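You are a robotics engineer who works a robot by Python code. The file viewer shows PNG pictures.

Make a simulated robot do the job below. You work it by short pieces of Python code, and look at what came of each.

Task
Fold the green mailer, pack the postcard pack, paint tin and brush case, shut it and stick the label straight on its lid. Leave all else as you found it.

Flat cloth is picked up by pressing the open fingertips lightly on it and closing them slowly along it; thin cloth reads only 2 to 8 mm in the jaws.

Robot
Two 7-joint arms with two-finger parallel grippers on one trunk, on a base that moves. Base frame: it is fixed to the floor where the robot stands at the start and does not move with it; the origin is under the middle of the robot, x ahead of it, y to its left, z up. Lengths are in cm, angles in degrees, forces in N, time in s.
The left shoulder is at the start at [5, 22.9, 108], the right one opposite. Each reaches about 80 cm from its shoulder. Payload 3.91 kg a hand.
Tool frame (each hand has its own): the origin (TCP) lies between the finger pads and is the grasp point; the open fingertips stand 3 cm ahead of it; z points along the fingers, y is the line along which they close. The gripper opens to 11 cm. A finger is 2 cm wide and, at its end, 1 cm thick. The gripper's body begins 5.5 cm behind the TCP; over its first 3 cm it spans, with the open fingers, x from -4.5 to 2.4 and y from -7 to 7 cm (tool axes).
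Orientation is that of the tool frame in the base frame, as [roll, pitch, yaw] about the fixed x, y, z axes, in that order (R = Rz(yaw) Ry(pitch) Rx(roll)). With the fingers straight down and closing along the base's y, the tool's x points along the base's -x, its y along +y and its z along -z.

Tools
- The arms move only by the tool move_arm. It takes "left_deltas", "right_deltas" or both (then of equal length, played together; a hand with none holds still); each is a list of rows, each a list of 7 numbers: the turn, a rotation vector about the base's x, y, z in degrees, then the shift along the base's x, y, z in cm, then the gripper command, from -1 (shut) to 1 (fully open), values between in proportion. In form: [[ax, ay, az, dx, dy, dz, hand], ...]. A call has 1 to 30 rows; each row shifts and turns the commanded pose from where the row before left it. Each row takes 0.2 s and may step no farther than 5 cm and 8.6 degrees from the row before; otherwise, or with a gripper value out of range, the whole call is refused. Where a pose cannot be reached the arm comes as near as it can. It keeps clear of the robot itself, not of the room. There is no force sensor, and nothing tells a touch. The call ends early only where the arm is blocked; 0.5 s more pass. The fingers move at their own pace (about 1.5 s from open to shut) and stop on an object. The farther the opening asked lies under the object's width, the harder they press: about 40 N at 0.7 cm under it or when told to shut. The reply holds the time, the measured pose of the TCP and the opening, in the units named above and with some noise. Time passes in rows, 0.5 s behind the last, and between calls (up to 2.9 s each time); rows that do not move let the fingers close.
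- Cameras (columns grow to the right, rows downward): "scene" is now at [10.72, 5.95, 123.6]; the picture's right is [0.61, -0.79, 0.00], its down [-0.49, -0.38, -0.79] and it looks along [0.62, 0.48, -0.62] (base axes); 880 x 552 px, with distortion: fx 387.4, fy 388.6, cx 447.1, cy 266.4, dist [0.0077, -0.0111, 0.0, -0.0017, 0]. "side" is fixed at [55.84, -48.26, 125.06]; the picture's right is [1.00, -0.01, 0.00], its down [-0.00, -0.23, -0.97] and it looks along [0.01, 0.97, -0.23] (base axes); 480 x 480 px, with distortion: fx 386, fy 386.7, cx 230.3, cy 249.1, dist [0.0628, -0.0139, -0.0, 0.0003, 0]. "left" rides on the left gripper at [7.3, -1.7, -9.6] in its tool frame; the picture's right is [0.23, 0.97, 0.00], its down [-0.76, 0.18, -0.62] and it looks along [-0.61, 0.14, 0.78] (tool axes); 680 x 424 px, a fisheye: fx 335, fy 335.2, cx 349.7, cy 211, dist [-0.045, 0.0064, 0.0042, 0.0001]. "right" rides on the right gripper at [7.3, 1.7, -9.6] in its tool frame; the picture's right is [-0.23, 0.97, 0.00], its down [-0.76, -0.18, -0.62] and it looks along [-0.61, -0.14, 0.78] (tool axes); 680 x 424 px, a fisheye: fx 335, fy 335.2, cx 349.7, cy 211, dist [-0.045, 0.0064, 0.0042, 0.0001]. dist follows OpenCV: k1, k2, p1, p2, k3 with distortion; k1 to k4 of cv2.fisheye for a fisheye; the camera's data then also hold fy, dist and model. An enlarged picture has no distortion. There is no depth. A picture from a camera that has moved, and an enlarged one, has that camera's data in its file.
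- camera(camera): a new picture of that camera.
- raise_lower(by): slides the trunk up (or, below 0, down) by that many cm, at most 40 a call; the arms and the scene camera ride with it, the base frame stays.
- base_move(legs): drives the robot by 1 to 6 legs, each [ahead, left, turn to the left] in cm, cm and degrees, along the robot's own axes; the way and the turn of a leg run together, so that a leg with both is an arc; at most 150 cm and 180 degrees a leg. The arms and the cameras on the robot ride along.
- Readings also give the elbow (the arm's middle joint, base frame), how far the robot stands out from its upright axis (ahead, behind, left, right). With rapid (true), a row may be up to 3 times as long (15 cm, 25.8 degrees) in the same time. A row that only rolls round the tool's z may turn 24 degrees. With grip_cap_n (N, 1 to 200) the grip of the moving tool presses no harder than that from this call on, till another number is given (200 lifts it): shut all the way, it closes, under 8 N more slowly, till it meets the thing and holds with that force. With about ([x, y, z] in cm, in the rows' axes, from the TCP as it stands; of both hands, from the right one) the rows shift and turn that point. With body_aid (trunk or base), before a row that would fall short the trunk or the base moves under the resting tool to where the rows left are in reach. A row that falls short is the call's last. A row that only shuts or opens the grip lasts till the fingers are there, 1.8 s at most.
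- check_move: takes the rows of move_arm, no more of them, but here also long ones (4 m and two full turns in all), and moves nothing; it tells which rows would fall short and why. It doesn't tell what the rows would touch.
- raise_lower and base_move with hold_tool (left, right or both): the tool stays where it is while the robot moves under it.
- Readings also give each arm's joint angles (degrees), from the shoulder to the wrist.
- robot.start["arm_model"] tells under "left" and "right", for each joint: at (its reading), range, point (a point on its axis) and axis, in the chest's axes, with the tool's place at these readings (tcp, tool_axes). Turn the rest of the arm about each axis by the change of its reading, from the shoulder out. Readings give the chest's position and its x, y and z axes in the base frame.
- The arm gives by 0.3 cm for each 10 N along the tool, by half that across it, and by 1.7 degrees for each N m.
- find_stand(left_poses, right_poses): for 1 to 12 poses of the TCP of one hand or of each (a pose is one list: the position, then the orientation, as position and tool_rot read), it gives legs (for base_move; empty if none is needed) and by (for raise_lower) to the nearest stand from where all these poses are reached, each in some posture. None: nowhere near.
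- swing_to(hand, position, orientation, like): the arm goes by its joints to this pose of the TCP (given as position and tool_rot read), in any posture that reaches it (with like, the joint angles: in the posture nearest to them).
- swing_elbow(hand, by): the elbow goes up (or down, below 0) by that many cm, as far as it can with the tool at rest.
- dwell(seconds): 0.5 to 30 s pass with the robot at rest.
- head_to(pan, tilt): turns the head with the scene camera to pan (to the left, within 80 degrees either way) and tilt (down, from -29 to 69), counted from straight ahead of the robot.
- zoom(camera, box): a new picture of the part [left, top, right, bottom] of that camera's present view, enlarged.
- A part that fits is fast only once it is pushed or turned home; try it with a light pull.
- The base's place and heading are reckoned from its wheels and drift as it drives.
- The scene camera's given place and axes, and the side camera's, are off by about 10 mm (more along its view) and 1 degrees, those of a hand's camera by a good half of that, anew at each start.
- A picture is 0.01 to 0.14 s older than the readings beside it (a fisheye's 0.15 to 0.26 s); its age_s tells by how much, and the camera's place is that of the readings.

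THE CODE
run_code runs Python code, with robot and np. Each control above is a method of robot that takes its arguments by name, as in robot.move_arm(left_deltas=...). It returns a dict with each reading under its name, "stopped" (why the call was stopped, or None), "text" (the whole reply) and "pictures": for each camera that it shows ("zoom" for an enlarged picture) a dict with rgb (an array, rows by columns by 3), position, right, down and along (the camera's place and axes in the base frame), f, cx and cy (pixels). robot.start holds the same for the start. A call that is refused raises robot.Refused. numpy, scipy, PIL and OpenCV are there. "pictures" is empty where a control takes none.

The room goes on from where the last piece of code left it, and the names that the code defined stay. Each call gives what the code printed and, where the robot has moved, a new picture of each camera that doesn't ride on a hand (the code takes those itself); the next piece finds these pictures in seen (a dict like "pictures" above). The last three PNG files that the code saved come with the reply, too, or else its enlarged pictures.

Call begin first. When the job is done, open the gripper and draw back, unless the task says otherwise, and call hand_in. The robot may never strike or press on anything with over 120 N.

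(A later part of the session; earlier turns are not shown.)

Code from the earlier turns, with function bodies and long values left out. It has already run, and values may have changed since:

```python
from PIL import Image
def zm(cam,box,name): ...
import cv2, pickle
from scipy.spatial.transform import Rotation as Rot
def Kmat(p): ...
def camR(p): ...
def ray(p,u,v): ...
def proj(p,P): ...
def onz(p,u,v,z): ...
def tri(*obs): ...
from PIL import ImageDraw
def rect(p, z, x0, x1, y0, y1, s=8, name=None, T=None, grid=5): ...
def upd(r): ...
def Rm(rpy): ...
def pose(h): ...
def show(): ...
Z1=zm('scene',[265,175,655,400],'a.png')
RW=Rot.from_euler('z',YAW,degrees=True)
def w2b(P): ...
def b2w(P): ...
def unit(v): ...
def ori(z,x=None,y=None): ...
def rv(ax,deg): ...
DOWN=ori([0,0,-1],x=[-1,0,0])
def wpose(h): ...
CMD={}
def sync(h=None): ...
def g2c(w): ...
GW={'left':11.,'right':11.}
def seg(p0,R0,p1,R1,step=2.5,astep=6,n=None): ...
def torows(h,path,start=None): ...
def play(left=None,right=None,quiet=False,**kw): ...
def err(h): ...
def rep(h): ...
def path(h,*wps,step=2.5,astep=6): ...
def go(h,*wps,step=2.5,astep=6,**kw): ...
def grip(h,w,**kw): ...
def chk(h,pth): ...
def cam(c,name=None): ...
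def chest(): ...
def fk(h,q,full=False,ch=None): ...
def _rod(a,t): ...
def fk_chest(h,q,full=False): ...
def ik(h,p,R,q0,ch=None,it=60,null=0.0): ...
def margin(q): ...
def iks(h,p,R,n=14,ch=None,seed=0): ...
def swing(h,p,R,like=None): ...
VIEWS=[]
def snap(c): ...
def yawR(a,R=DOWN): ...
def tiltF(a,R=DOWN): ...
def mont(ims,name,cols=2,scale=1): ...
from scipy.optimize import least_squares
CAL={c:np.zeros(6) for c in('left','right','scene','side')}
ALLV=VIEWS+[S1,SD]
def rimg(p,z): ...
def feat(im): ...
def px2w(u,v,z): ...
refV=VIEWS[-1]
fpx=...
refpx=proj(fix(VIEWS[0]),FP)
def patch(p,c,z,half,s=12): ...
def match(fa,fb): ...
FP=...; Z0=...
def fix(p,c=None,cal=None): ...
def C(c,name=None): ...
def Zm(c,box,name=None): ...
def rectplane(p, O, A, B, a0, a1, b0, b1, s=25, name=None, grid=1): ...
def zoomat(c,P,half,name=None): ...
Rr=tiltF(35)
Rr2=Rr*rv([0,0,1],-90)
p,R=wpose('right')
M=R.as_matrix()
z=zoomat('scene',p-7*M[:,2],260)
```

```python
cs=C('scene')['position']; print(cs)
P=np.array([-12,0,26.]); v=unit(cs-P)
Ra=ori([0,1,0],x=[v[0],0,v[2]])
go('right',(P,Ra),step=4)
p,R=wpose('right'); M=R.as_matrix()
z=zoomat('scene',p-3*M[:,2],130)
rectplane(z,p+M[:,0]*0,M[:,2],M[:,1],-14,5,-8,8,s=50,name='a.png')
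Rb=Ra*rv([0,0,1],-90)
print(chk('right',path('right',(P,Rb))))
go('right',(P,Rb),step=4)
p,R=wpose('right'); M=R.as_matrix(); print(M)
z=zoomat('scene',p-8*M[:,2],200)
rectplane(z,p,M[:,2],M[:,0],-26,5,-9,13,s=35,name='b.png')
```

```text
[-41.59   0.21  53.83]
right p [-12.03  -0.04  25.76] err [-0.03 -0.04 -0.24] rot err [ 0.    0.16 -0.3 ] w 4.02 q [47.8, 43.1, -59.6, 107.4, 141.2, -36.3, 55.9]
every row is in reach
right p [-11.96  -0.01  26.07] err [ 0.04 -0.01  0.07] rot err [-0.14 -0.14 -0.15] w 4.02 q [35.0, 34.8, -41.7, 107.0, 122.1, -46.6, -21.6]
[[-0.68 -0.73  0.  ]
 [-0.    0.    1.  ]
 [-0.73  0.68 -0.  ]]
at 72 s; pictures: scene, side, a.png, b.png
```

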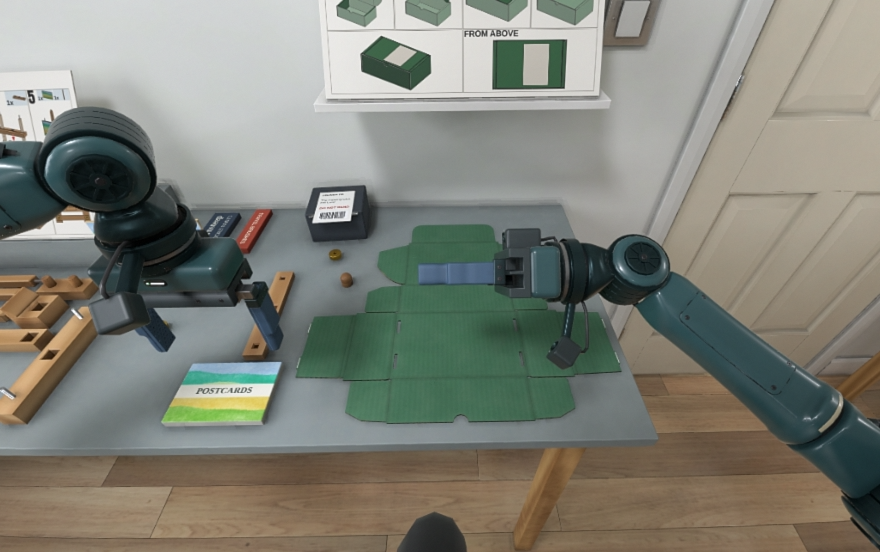

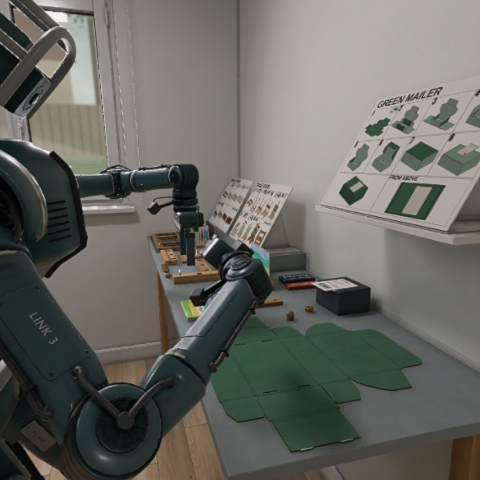

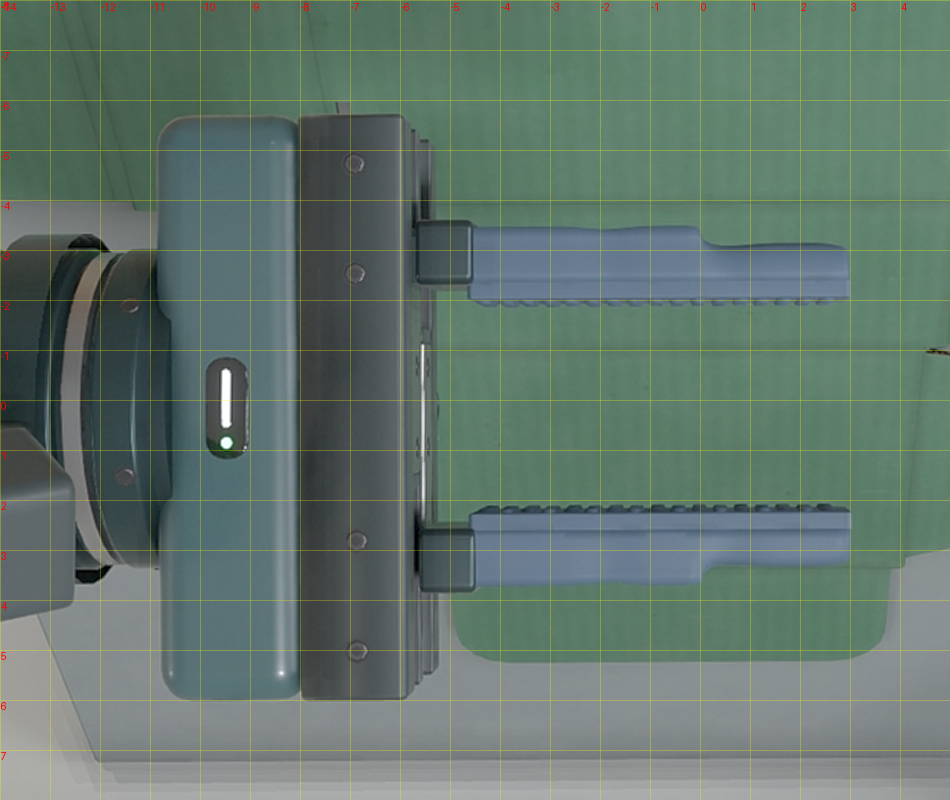

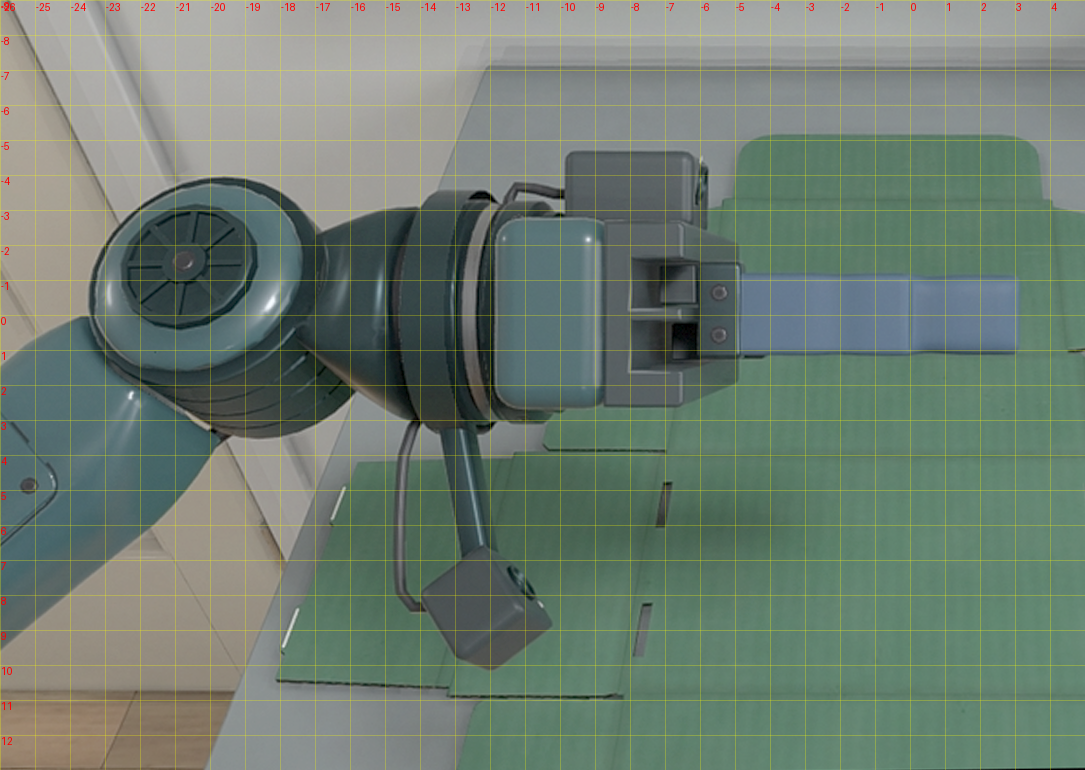

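```python
go('right',([-14,-18,24],DOWN),step=4)
def meas(h,n=3):
    ps=[];rs=[]
    for i in range(n):
        upd(robot.dwell(seconds=0.5)); p,R=wpose(h); ps.append(p); rs.append(R.as_quat())
    return np.mean(ps,0),Rot.from_quat(rs).mean()
grip('right',0)
go('right',([-13,-23,5.0],DOWN),step=3)
for z in np.arange(4.2,2.85,-0.15):
    go('right',([-13,-23,z],DOWN),quiet=True); p,R=meas('right',2); print(round(z,2),p,round(p[2]-z,2))
    if p[2]-z>0.35: break
go('right',([-13,-23,8],DOWN))
```

```text
right p [-13.94 -17.99  23.95] err [ 0.06  0.01 -0.05] rot err [-0.1  0.2  0. ] w 4.02 q [80.1, 47.3, -69.9, 115.5, 89.5, -104.7, 66.8]
right p [-13.93 -18.02  23.96] err [ 0.07 -0.02 -0.04] rot err [-0.1  0.1  0.1] w 0.0 q [80.1, 47.4, -69.9, 115.5, 89.4, -104.6, 66.6]
right p [-12.78 -22.91   4.88] err [ 0.22  0.09 -0.12] rot err [-0.   0.2  0.1] w 0.0 q [61.5, 53.0, -81.2, 107.7, 69.5, -81.9, 54.6]
4.2 [-12.91 -23.09   4.06] -0.14
4.05 [-12.76 -22.96   3.9 ] -0.15
3.9 [-12.78 -22.94   3.87] -0.03
3.75 [-12.78 -23.1    3.67] -0.08
3.6 [-12.88 -22.87   3.49] -0.11
3.45 [-12.87 -22.88   3.46] 0.01
3.3 [-12.88 -22.88   3.46] 0.16
3.15 [-12.88 -22.88   3.46] 0.31
3.0 [-12.88 -22.89   3.46] 0.46
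right p [-12.82 -23.17   8.11] err [ 0.18 -0.17  0.11] rot err [-0.2  0.1  0.1] w 0.0 q [64.4, 54.5, -80.1, 110.2, 72.4, -84.9, 55.0]
at 93 s; pictures: scene, side
```

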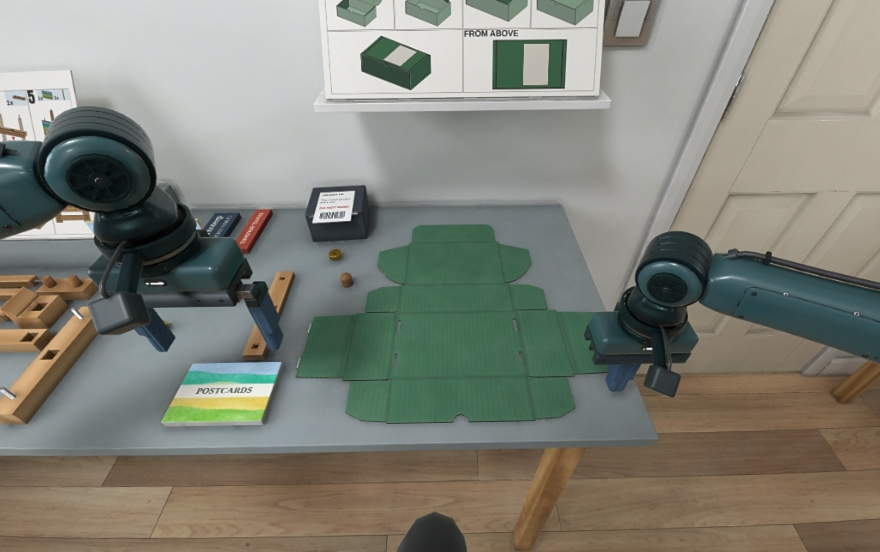

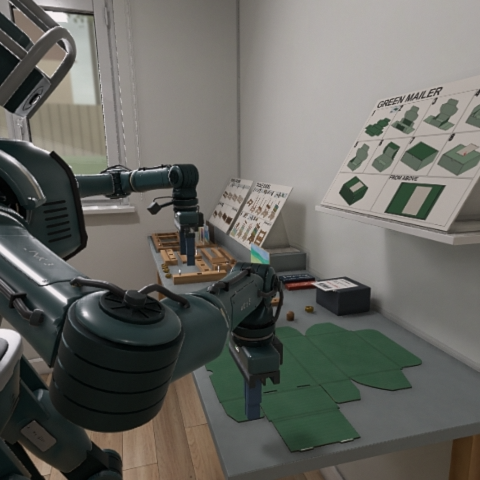

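```python
ORG=np.array([65.5,32.0,79.96])
for h in CMD: CMD[h]=(CMD[h][0]-[0,0,0.46],CMD[h][1])
A_,B_,E_=6.67,10.85,10.6; TH=0.18
PAN={}  # name: parent, hinge point, axis, polygon
def addp(n,par,pt,ax,poly): PAN[n]=(par,np.array(list(pt)+[0.]),np.array(list(ax)+[0.]),np.array([list(p)+[0.] for p in poly]))
def rc(x0,x1,y0,y1): return [(x0,y0),(x1,y0),(x1,y1),(x0,y1)]
addp('base',None,(0,0),(1,0),rc(-A_,A_,-B_,B_))
addp('F','base',(-A_,0),(0,1),[(-A_,-E_),(-A_,E_),(-13.77,E_),(-13.77,1.1),(-12.7,0.5),(-12.7,-.5),(-13.77,-1.1),(-13.77,-E_)])
addp('B','base',(A_,0),(0,-1),rc(A_,13.72,-E_,E_))
addp('lid','B',(13.72,0),(0,-1),rc(13.72,26.77,-9.8,9.8))
addp('tuck','lid',(26.77,0),(0,-1),[(26.77,-9.25),(31.3,-9.25),(32.7,-8.7),(33.27,-7.3),(33.27,7.3),(32.7,8.7),(31.3,9.25),(26.77,9.25)])
for n,sg in(('L',1),('R',-1)):
    for w,sx in(('F',-1),('B',1)):
        addp('e'+w+n,w,(0,sg*E_),(sg,0),[(sx*x,sg*y) for x,y in[(6.9,E_),(6.9,16.5),(7.2,16.8),(12.05,16.8),(13.4,14.3),(13.6,E_)]])
    addp('f'+n,'lid',(0,sg*9.8),(sg,0),[(x,sg*y) for x,y in[(13.95,9.8),(14.5,11.6),(16.3,13.7),(19.4,15.95),(24.0,15.95),(26.05,9.8)]])
    addp('s'+n,'base',(0,sg*B_),(sg,0),rc(-6.8,6.8,sg*B_,sg*18.1))
    addp('p'+n,'s'+n,(0,sg*18.1),(sg,0),rc(-6.35,6.35,sg*18.1,sg*18.75))
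    addp('i'+n,'p'+n,(0,sg*18.75),(sg,0),[(x,sg*y) for x,y in[(-6.35,18.75),(-6.1,25.65),(-4.8,25.65),(-4.7,25.95),(-2.3,25.95),(-2.2,25.65),(2.2,25.65),(2.3,25.95),(4.7,25.95),(4.8,25.65),(6.1,25.65),(6.35,18.75)]])
BX={'x':-1.82,'y':-1.7,'yaw':0.2,'z':TH/2,'roll':0.,'pitch':0.}; BX.update({n:0. for n in PAN if n!='base'})
def frames(b=None):
    b=b or BX; T={}
    for n,(par,pt,ax,poly) in PAN.items():
        if par is None: T[n]=(Rm([b['roll'],b['pitch'],b['yaw']]).as_matrix(),np.array([b['x'],b['y'],b['z']]))
        else:
            R0,t0=T[par]; Ri=_rod(ax,np.radians(b[n])); T[n]=(R0@Ri,R0@(pt-Ri@pt)+t0)
    return T
def pp(n,xy,b=None,off=0):
    R,t=frames(b)[n]; return R@np.array([xy[0],xy[1],off])+t
def polys(b=None):
    T=frames(b); return {n:PAN[n][3]@T[n][0].T+T[n][1] for n in PAN}
def withb(**k): b=dict(BX); b.update(k); return b
def over(p,name=None,b=None,sc=1,only=None,hands=(),gam=0.8):
    I=Image.fromarray((255*(p['rgb']/255.)**gam).astype(np.uint8))
    if sc!=1: I=I.resize((int(I.width*sc),int(I.height*sc)),Image.BICUBIC)
    d=ImageDraw.Draw(I,'RGBA')
    def ln(a,c,col):
        P=a+np.linspace(0,1,8)[:,None]*(c-a)
        if (((P-p['position'])@p['along'])<0.5).any(): return
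        uv=(proj(p,P)+.5)*sc-.5; d.line([tuple(x) for x in uv],fill=col)
    for n,P in polys(b).items():
        if only is not None and n not in only: continue
        for i in range(len(P)): ln(P[i],P[(i+1)%len(P)],(255,60,60,170))
    if name: I.save(name)
    return I
def gboxes(h,w):
    sy=1 if h=='right' else -1
    bs={}
    for s_,nm in((1,'+'),(-1,'-')):
        bs['tip'+nm]=((-1,1),sorted((s_*w/2,s_*(w/2+1))),(0,3)); bs['fin'+nm]=((-1.1,1.1),sorted((s_*w/2,s_*(w/2+1.5))),(-5.5,0))
    bs['body']=((-2.4,2.4),(-5.7,5.7),(-10.5,-5.3)); bs['box']=((-4.5,-2.4),(-3,3),(-9.6,-5.6))
    bs['wrist']=((-3.3,3.3),(-3.3,3.3),(-16,-10.5)); bs['joint']=((-4,4),(-4,4),(-23,-16))
    bs['cam']=((6.2,9.8),sorted((sy*0,sy*3.8)),(-13.3,-9.4)); bs['stalk']=((3,6.5),sorted((sy*.3,sy*2)),(-14,-11.5))
    return bs
_GP={}
def gpts(h,w):
    k=(h,round(w,2))
    if k not in _GP:
        out={}
        for n,bx in gboxes(h,w).items():
            st=0.25 if n[:3]=='tip' else 0.5
            ax=[np.linspace(a,c,int(np.ceil((c-a)/st))+1) for a,c in bx]; G=np.stack(np.meshgrid(*ax,indexing='ij'),-1)
            m=np.zeros(G.shape[:3],bool); m[[0,-1]]=1; m[:,[0,-1]]=1; m[:,:,[0,-1]]=1; out[n]=G[m]
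        _GP[k]=out
    return _GP[k]
def dpoly(Q,poly):
    x=Q[:,:2]; a=poly[:,:2]; c=np.roll(a,-1,0); e=c-a
    t=np.clip(((x[:,None]-a)*e).sum(2)/(e*e).sum(1),0,1); d2=((x[:,None]-a-t[...,None]*e)**2).sum(2).min(1)
    cr=((a[:,1]>x[:,1:2])!=(c[:,1]>x[:,1:2]))&(x[:,:1]<e[:,0]*(x[:,1:2]-a[:,1])/np.where(e[:,1]==0,1e-9,e[:,1])+a[:,0])
    d2[cr.sum(1)%2==1]=0
    return np.sqrt(d2+Q[:,2]**2)-TH/2
TX,TY=-19.3,-28.6
def clear(h,p,R,w=None,b=None,lim=1.0,other=None):
    w=GW[h] if w is None else w; T=frames(b); out=[]; M=R.as_matrix()
    for gn,G in gpts(h,w).items():
        P=G@M.T+p
        for n in PAN:
            Q=(P-T[n][1])@T[n][0]
            if np.abs(Q[:,2]).min()>lim+.1: continue
            dd=dpoly(Q[np.abs(Q[:,2])<=lim+.1],PAN[n][3]).min()
            if dd<lim: out.append((gn,n,round(float(dd),2)))
        q=np.stack([TX-P[:,0],TY-P[:,1],P[:,2]],1); dd=np.where((q<0).all(1),q.max(1),np.linalg.norm(np.maximum(q,0),axis=1)).min()
        if dd<lim: out.append((gn,'table',round(float(dd),2)))
        if other is not None:
            oh,op,oR,ow=other; Q=(P-op)@oR.as_matrix()
            for on,bx in gboxes(oh,ow).items():
                bx=np.array(bx); dd=np.linalg.norm(np.maximum(np.maximum(bx[:,0]-Q,Q-bx[:,1]),0),axis=1).min()
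                if dd<lim+1: out.append((gn,oh+':'+on,round(float(dd),2)))
    return out
go('right',([-10,-40,20],DOWN),step=4)
p=C('scene'); over(p,'a.png',sc=1.5)
rect(p,0,-26,48,-36,60,s=12,name='b.png',grid=4)
```

```text
right p [ -9.89 -40.15  20.  ] err [ 0.11 -0.15  0.  ] rot err [0.1 0.2 0.1] w 0.0 q [74.5, 70.8, -69.1, 97.6, 85.9, -96.9, 25.3]
at 95 s; pictures: scene, side, a.png, b.png
```

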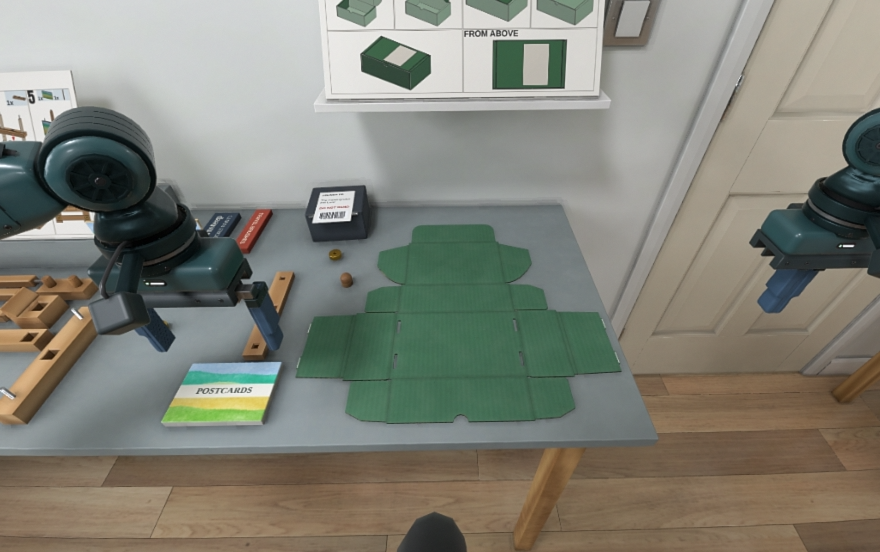

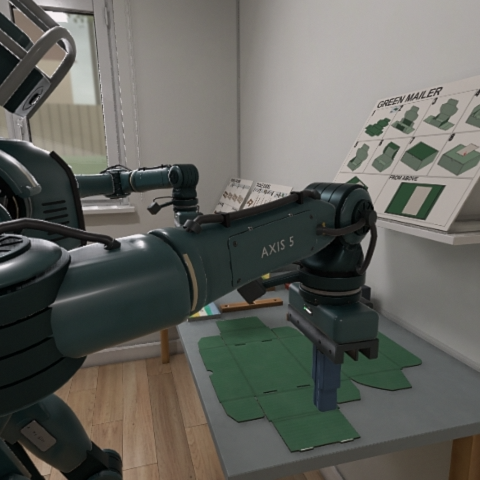

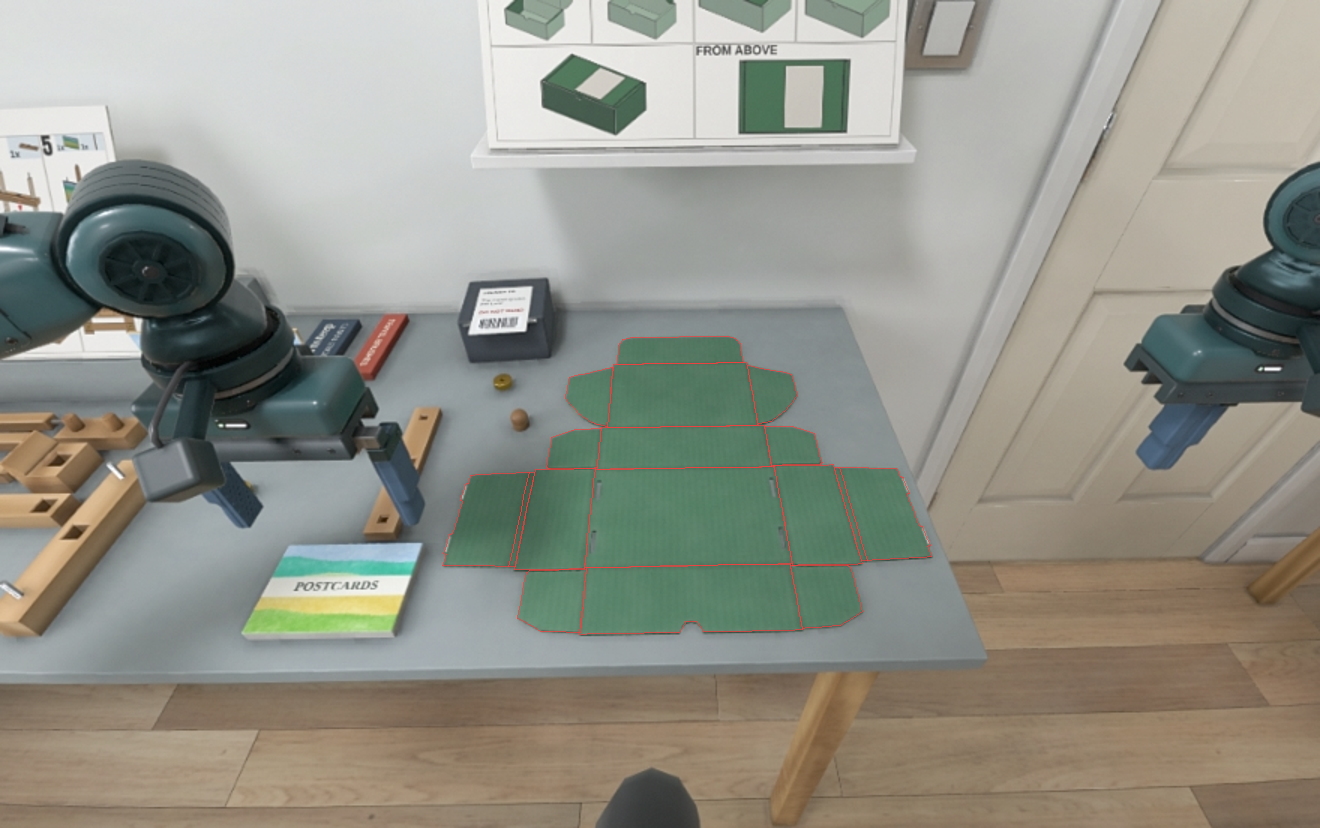

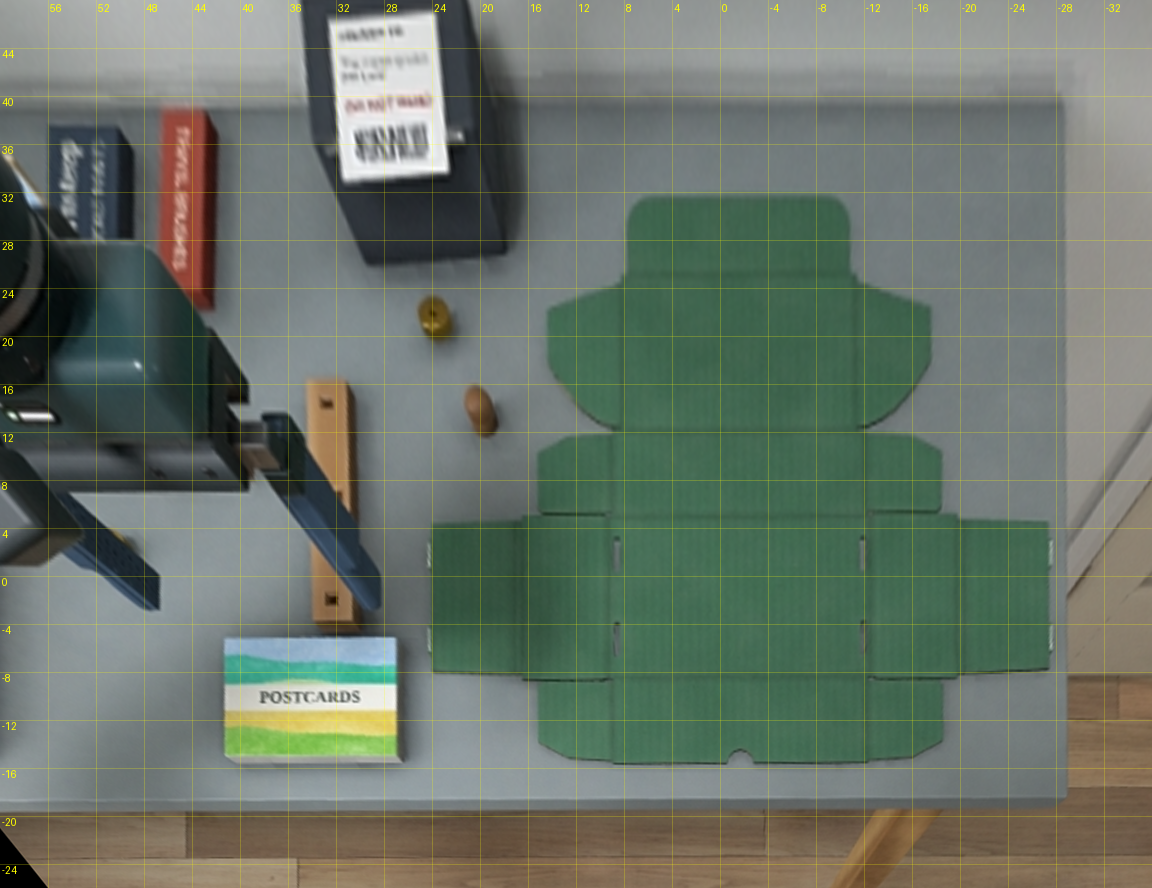

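```python
TX,TY=-18.6,-28.7
START=p
r=upd(robot.base_move(legs=[[0,-16,0]])); 
r=upd(robot.raise_lower(by=-7)); sync(); show()
r=upd(robot.head_to(pan=0,tilt=45))
p=C('scene'); over(p,'a.png',sc=1.5)
rect(p,0,-26,48,-36,60,s=12,name='b.png',grid=4)
print(chest())
```

```text
left [48.66, 36.52, 94.38] [179.9, 0.2, -165.2] w 11.01 q [87.2, 60.9, -82.3, 119.9, 91.4, -95.2, 59.1] elb [25.7, 55.89, 110.49]
right [70.45, -25.12, 93.1] [-179.8, 0.0, -165.0] w 0.0 q [74.1, 70.8, -68.7, 97.8, 85.6, -96.9, 25.5] elb [46.6, -42.63, 108.72]
t 98.3 base [17.37, 2.7, 14.4] chest [17.3, 2.88, 111.17] stopped None
(array([-54.08, -15.66,  31.21]), array([[ 1.  ,  0.01,  0.  ],
       [-0.01,  1.  ,  0.  ],
       [ 0.  ,  0.  ,  1.  ]]))
at 99 s; pictures: scene, side, a.png, b.png
```

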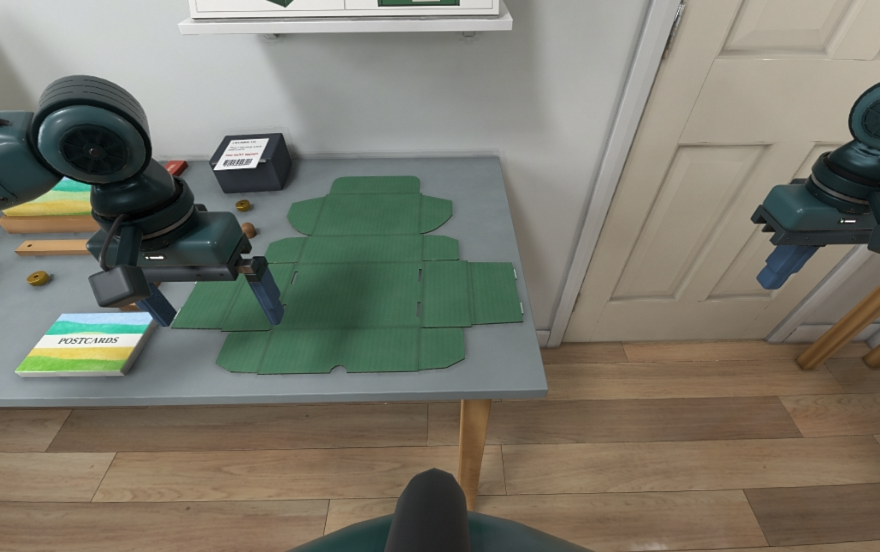

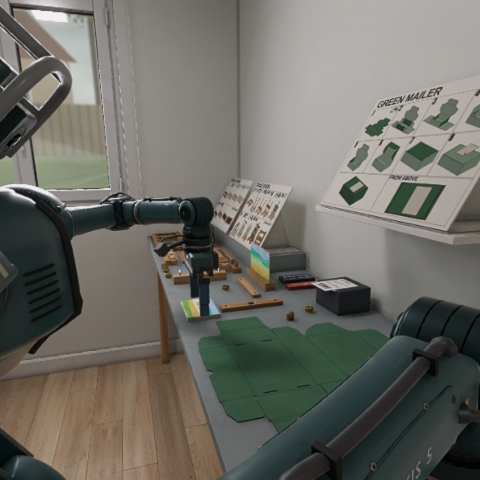

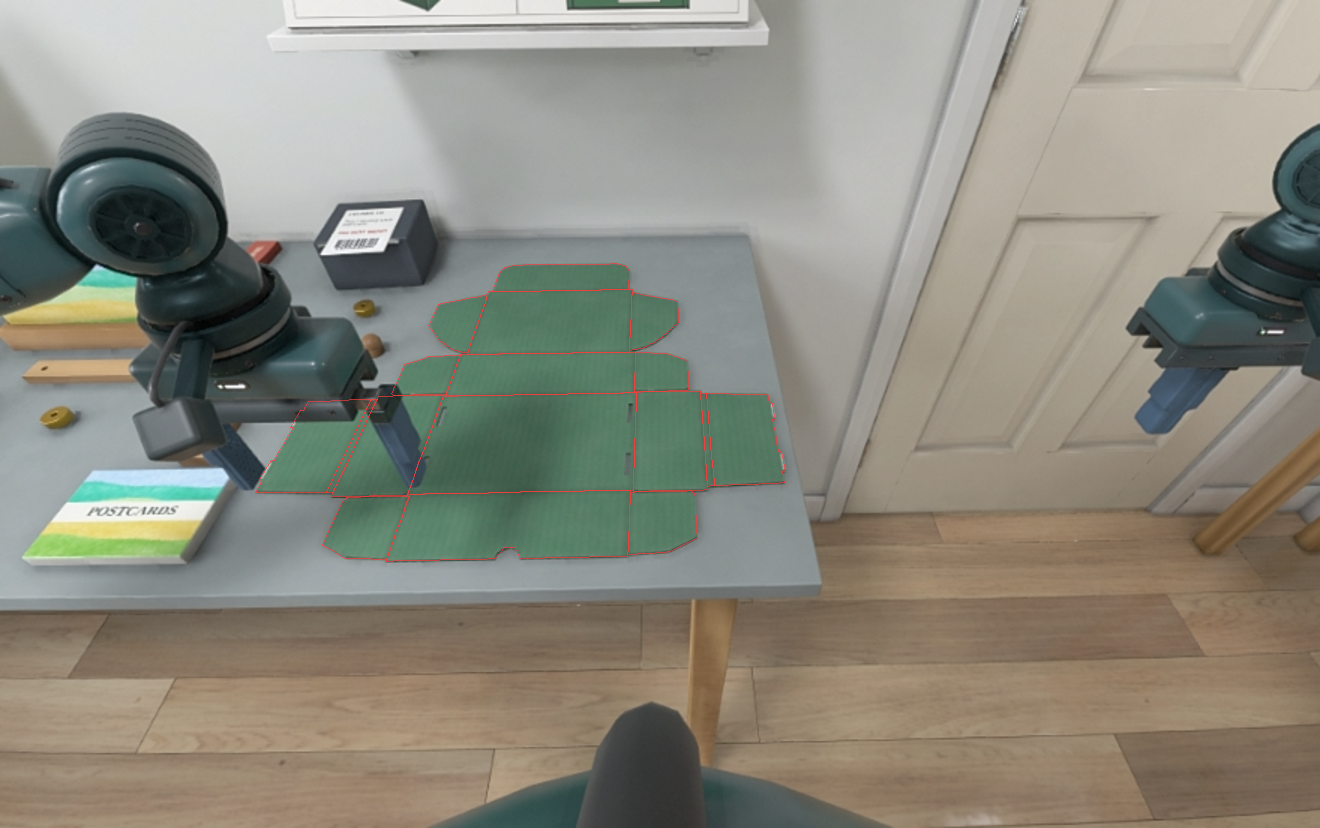

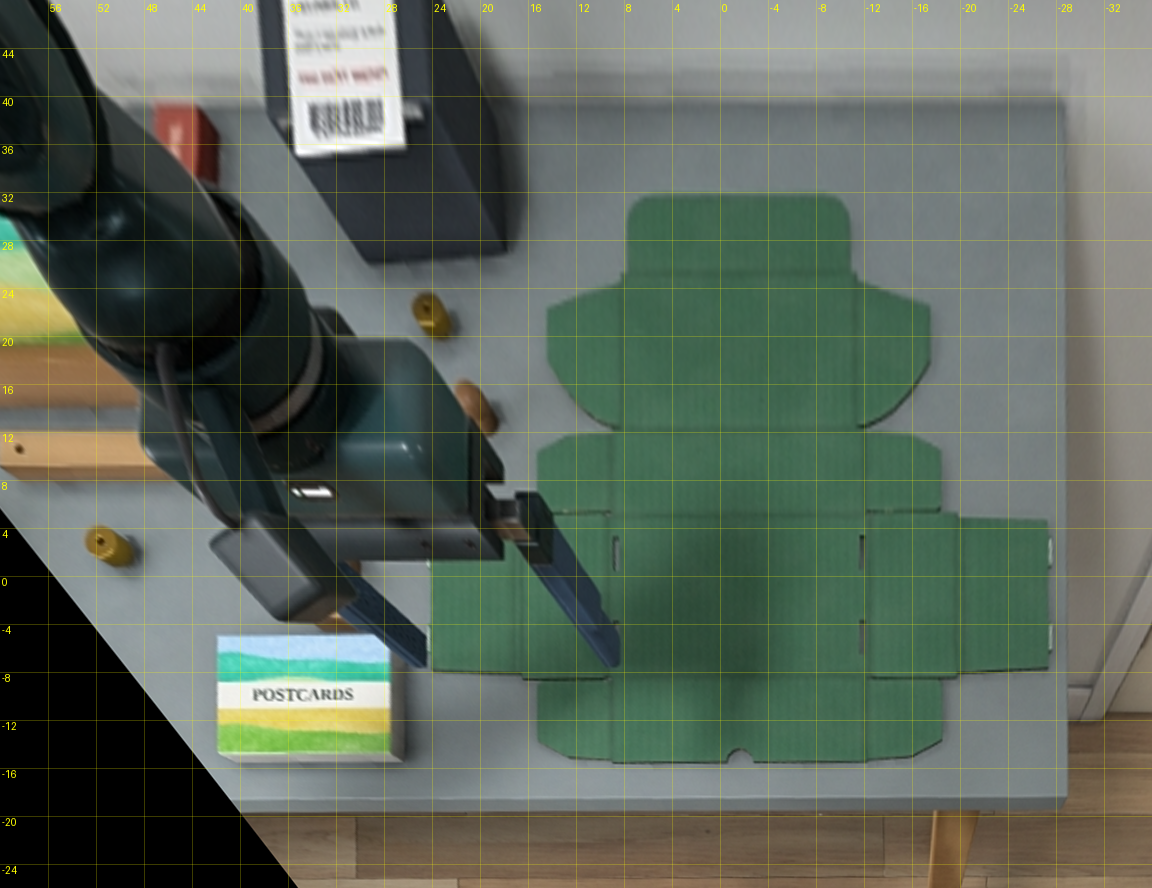

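```python
def tipdown(h,xy,R,z,w):
    # TCP such that the mid of the lowest fingertip edge is at xy, and lowest point at z
    G=np.r_[gpts(h,w)['tip+'],gpts(h,w)['tip-']]@R.as_matrix().T
    lo=G[:,2].min(); c=G[G[:,2]<lo+0.02].mean(0)
    return np.array([xy[0]-c[0],xy[1]-c[1],z-lo])
def tcp(tip,R,loc=(0,0,3)): return np.array(tip,float)-R.apply(loc)
RH=tiltF(40)
ph0=tipdown('left',(BX['x']-1,BX['y']+1.5),RH,TH,8)
ph1=ph0+[-11.5-BX['x'],-20-BX['y'],0]
print(ph0,ph1)
print(chk('left',path('left',(ph0+[0,0,4],RH),(ph0,),(ph1,),step=4)))
b1=withb(x=-11.5,y=-20,yaw=0)
for a in(90,120,135): print(a,clear('left',ph1,RH,8,dict(b1,B=a),lim=2))
for o in iks('left',ph1,RH): print('  ',round(o[0]),o[1].round(),o[2].round())
for R in (ori([0,1,0],x=[0,0,1]),ori([0,1,0],x=[1,0,0])):
  print('R')
  for o in iks('right',[0.7,-32.3,-1.5],R): print('  ',round(o[0]),o[1].round(),o[2].round())
```

```text
[-3.98 -0.2   3.12] [-13.66 -18.5    3.12]
every row is in reach
90 [('tip+', 'base', 0.0), ('tip+', 'table', 0.18), ('tip-', 'base', 0.0), ('tip-', 'table', 0.18)]
120 [('tip+', 'base', 0.0), ('tip+', 'table', 0.18), ('tip-', 'base', 0.0), ('tip-', 'table', 0.18)]
135 [('tip+', 'base', 0.0), ('tip+', 'table', 0.18), ('tip-', 'base', 0.0), ('tip-', 'table', 0.18), ('body', 'lid', 0.71), ('body', 'tuck', 1.57), ('box', 'lid', -0.06), ('wrist', 'lid', 0.01), ('wrist', 'tuck', -0.07), ('joint', 'tuck', -0.09)]
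   26 [  93.    3. -119.  113. -136.   82.  -56.] [-18.   7.  32.]
   16 [ 14.  -6. -50. 113. -24. -99.  43.] [-40.   2.   2.]
   14 [  61.   12.  -91.  113.   21. -101.   95.] [-22.  11.  16.]
   12 [   8.  -11.  -46.  113.  150.   96. -144.] [-43.   0.   2.]
R
   10 [  60.   16. -127.   12. -145.  -97.   53.] [-24. -46.  15.]
   10 [  51.   12.   -9.   12.  101. -101.   63.] [-25. -45.  14.]
   8 [  54.   16.  -56.   10.  -33.   98. -120.] [-24. -46.  14.]
   8 [  52.   14.  -31.   10.  -58.   99. -119.] [-24. -45.  14.]
R
   10 [  51.   13.  -11.   12.  103. -101.  153.] [-25. -45.  14.]
   9 [ 56.  17. -77.  11. -12.  96. -32.] [-24. -46.  15.]
   9 [ 54.  16. -60.  11. -30.  97. -30.] [-24. -46.  14.]
   9 [ 53.  15. -44.  11. -45.  98. -29.] [-24. -46.  14.]
at 99 s; pictures: scene, side
```

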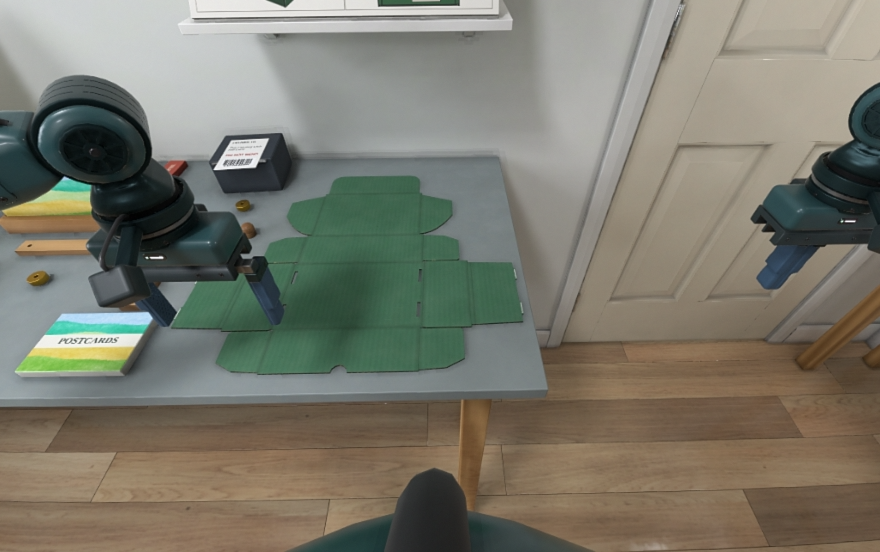

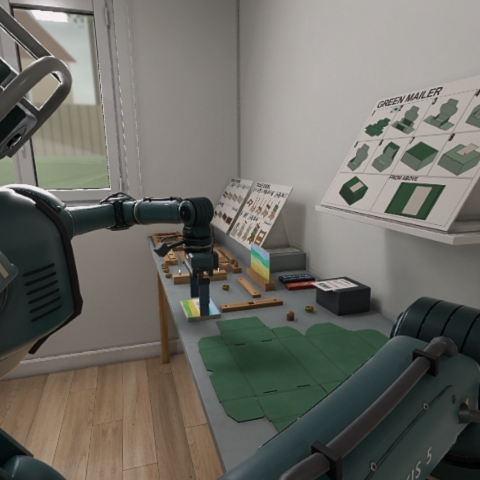

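```python
RH=tiltF(42)
ph0=tipdown('left',(BX['x']-2,BX['y']+1.0),RH,TH,8)
go('left',(ph0+[0,0,6],RH,8),step=3)
go('left',(ph0+[0,0,0.6],RH),step=1.5)
for dz in (0.2,0,-0.15,-0.3):
    go('left',(ph0+[0,0,dz],RH),quiet=True); p,R=meas('left',1); print(dz,p-ph0,err('left')[1])
go('left',(ph0+[-2,-3,-0.3],RH),step=0.6)
```

```text
left p [-5.08 -0.81  8.93] err [ 0.   -0.11 -0.15] rot err [ 0.   0.1 -0.1] w 8.0 q [77.2, 45.6, -91.6, 121.5, 35.1, -77.9, 83.0]
left p [-5.04 -0.72  3.69] err [ 0.05 -0.02  0.01] rot err [ 0.07  0.1  -0.03] w 8.0 q [70.7, 44.4, -94.2, 117.8, 26.9, -73.9, 85.3]
0.2 [0.09 0.07 0.3 ] [ 0.   0.1 -0.1]
0 [ 0.03 -0.04  0.18] [-0.07  0.   -0.17]
-0.15 [ 0.02 -0.04  0.17] [-0.  -0.1 -0.1]
-0.3 [ 0.02 -0.04  0.16] [-0.  -0.3 -0.2]
left p [-7.12 -3.57  3.2 ] err [-0.03  0.13  0.42] rot err [ 0.07 -0.4   0.27] w 8.01 q [69.3, 39.8, -95.3, 119.6, 23.8, -79.3, 90.0]
at 108 s; pictures: scene, side
```

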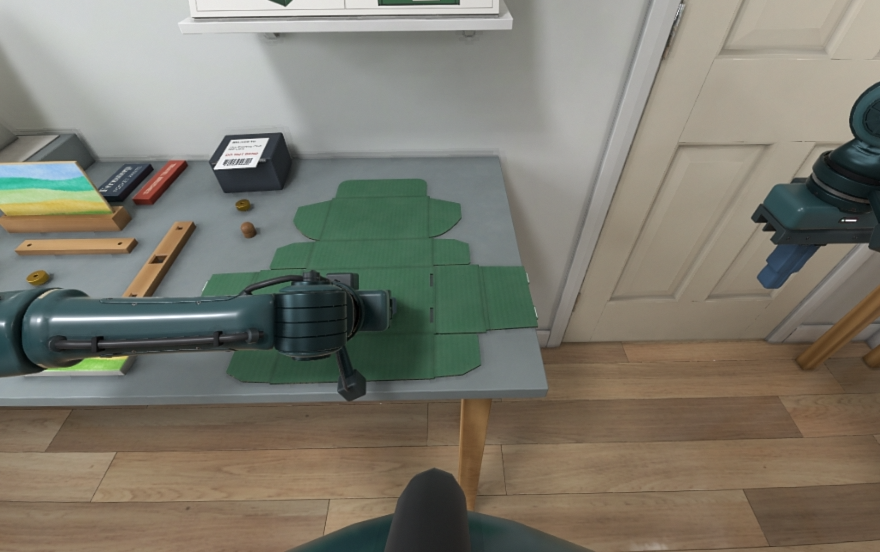

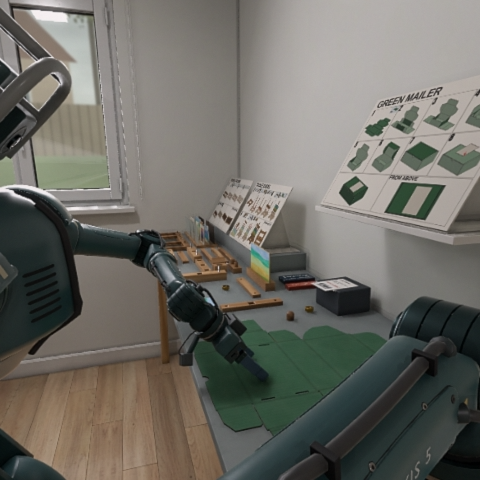

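```python
BX['x']-=2; BX['y']-=3
def carry(h,b0,b1,n,dz=0):
    p,R=CMD[h]; out=[]
    for t in np.arange(1,n+1)/n:
        Rz=rv([0,0,1],(b1[2]-b0[2])*t+1e-9); c0=np.array([b0[0],b0[1],0]); c=c0+t*(np.array([b1[0],b1[1],0])-c0)
        out.append((c+Rz.apply(p-c0)+[0,0,dz],Rz*R))
    return out
pt=carry('left',(BX['x'],BX['y'],BX['yaw']),(-11.5,-18.5,-25),25,dz=0.12)
print(chk('left',pt))
play(left=pt)
BX.update(x=-11.5,y=-18.5,yaw=-25)
robot.head_to(pan=0,tilt=45)
p=C('scene'); over(p,'a.png',sc=1.5)
```

```text
every row is in reach
left p [-13.84 -16.19   3.28] err [0.19 0.02 0.38] rot err [ 0.2  -0.09  0.6 ] w 8.02 q [69.2, 25.6, -99.1, 122.9, 22.7, -77.1, 81.9]
at 114 s; pictures: scene, side, a.png
```

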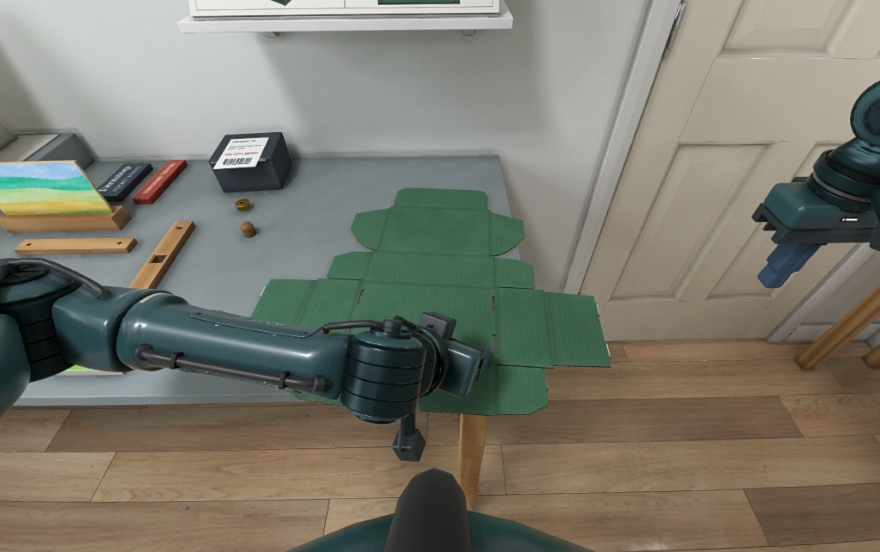

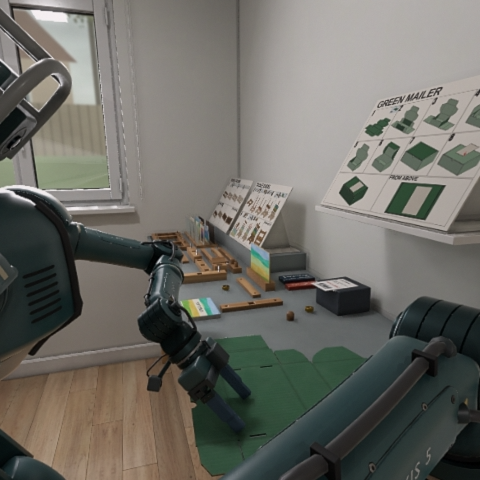

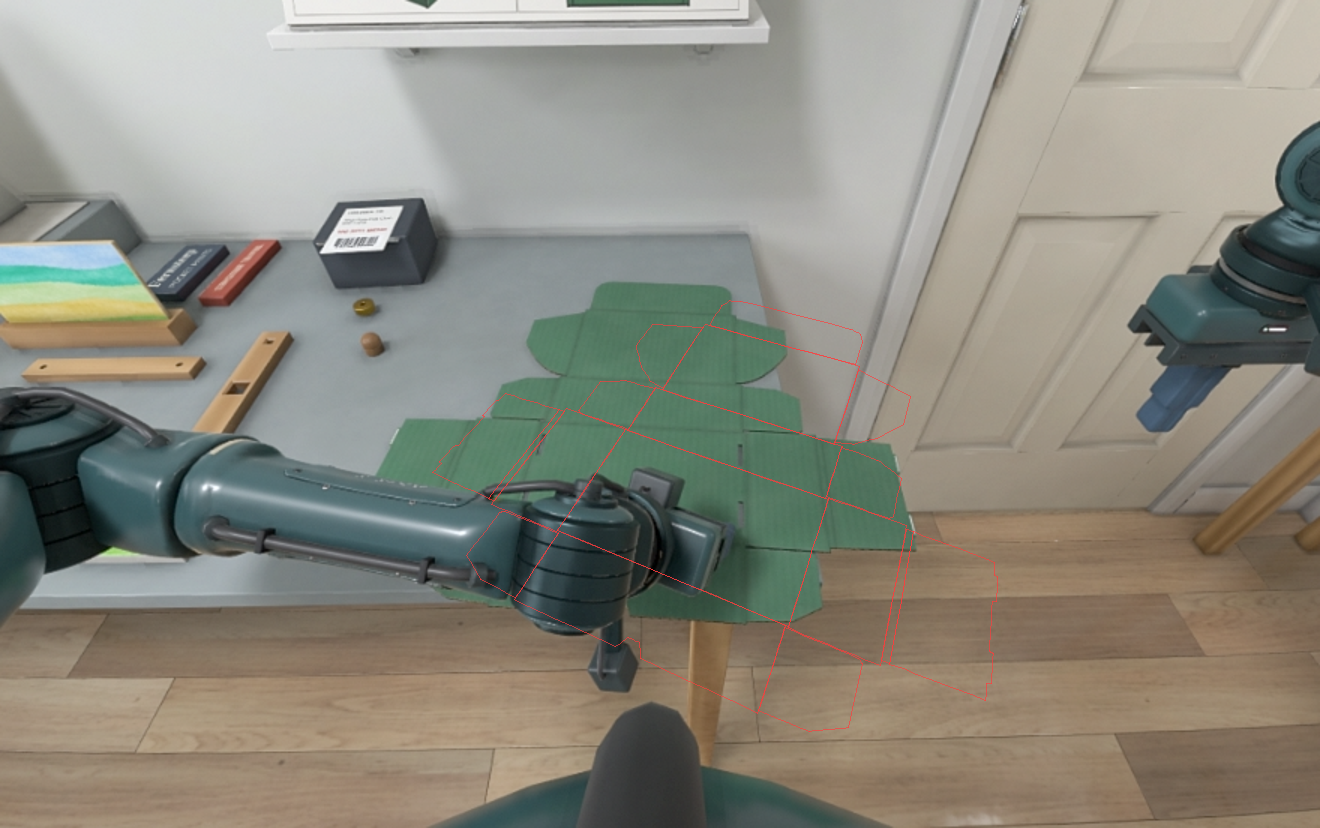

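```python
from scipy.ndimage import map_coordinates, distance_transform_edt
def masks(p):
    f=cv2.GaussianBlur(p['rgb'].astype(np.float32),(0,0),0.7); r,g,b=f[...,0],f[...,1],f[...,2]; m=f.sum(2)/3+5
    green=((g-b)/m>0.11)&((g-r)/m>0.15)
    rob=(~green)&((m<62)|((b-r)/m>0.22))
    rob=cv2.morphologyEx(rob.astype(np.uint8),cv2.MORPH_OPEN,np.ones((5,5),np.uint8)); rob=cv2.dilate(rob,np.ones((7,7),np.uint8))>0
    green=cv2.morphologyEx(green.astype(np.uint8),cv2.MORPH_CLOSE,np.ones((3,3),np.uint8))
    green=cv2.morphologyEx(green,cv2.MORPH_OPEN,np.ones((3,3),np.uint8))>0
    sd=np.where(green,-(distance_transform_edt(green)-.5),distance_transform_edt(~green)-.5)
    return green,rob,cv2.GaussianBlur(sd.astype(np.float32),(0,0),0.8)
SAMP={}
for n,(par,pt,ax,poly) in PAN.items():
    L=[]
    for i in range(len(poly)):
        a,c=poly[i],poly[(i+1)%len(poly)]; k=max(1,int(np.linalg.norm(c-a)/0.7)); L+=[a+(c-a)*(j+.5)/k for j in range(k)]
    SAMP[n]=np.array(L)
def samples(b):
    T=frames(b); return np.concatenate([SAMP[n]@T[n][0].T+T[n][1] for n in PAN])
def silh(p,b):
    H,W=p['rgb'].shape[:2]; m=np.zeros((H,W),np.uint8); T=frames(b)
    for n in PAN:
        poly=PAN[n][3]; P=np.concatenate([poly[i]+np.linspace(0,1,6)[:,None]*(poly[(i+1)%len(poly)]-poly[i]) for i in range(len(poly))])
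        P=P@T[n][0].T+T[n][1]
        if p.get('model')!='fisheye' and (((P-p['position'])@p['along'])<1).any(): continue
        cv2.fillPoly(m,[np.clip(proj(p,P)*16,-1e6,1e6).astype(np.int32)],1,shift=4)
    return cv2.morphologyEx(m,cv2.MORPH_CLOSE,np.ones((5,5),np.uint8))
def fit(ps,keys,b=None,iters=(12,5,2,1.2),prior=None,verbose=True):
    b=dict(b or BX); b0=dict(b); ps=ps if isinstance(ps,list) else [ps]; ms=[masks(p) for p in ps]
    sig=np.array([(prior or {}).get(k,5 if k in 'xyz' else 40) for k in keys],float)
    for sc in iters:
        sel=[]
        for p,(g,rob,sd) in zip(ps,ms):
            m=silh(p,b); dt=distance_transform_edt(m); P=samples(b); uv=proj(p,P); H,W=m.shape
            ok=(uv[:,0]>4)&(uv[:,0]<W-5)&(uv[:,1]>4)&(uv[:,1]<H-5)&(((P-p['position'])@p['along'])>1)
            iu=np.clip(uv[:,0].round().astype(int),0,W-1); iv=np.clip(uv[:,1].round().astype(int),0,H-1)
            sel.append(ok&(dt[iv,iu]<2.3)&~rob[iv,iu])
        def res(x):
            bb=dict(b); bb.update(zip(keys,x)); P=samples(bb)
            return np.concatenate([map_coordinates(m[2],proj(p,P[s_])[:,::-1].T,order=1,mode='nearest') for p,m,s_ in zip(ps,ms,sel)]+[(x-[b0[k] for k in keys])/sig])
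        so=least_squares(res,[b[k] for k in keys],loss='cauchy',f_scale=sc,diff_step=None,x_scale=[0.1 if k in'xyz' else 1 for k in keys],max_nfev=40)
        b.update(zip(keys,map(float,so.x)))
    if verbose: print({k:round(b[k],2) for k in keys},'med',round(float(np.median(np.abs(so.fun))),2),'n',len(so.fun))
    return b
go('left',(CMD['left'][0]+[0,0,3],),step=1.5)
go('left',([-14,12,16],tiltF(20)),step=4)
p=C('scene')
BX=fit(p,['x','y','yaw'],withb(x=-6.5,y=-14,yaw=-3)); BX=fit(p,['x','y','yaw','sR','iR','F'])
over(p,'a.png',sc=1.5)
```

```text
left p [-14.24 -16.38   5.92] err [-0.21 -0.18  0.02] rot err [ 0.21  0.45 -0.2 ] w 7.98 q [72.6, 25.8, -97.0, 125.2, 27.7, -78.6, 80.9]
left p [-14.19  12.11  16.17] err [-0.19  0.11  0.17] rot err [-0.38  0.   -0.44] w 7.98 q [85.8, 73.8, -79.5, 130.9, 76.9, -84.5, 57.1]
{'x': -7.18, 'y': -12.81, 'yaw': -5.0} med 0.24 n 271
{'x': -7.18, 'y': -12.81, 'yaw': -4.98, 'sR': -0.06, 'iR': -0.13, 'F': 0.01} med 0.24 n 273
at 117 s; pictures: scene, side, a.png
```

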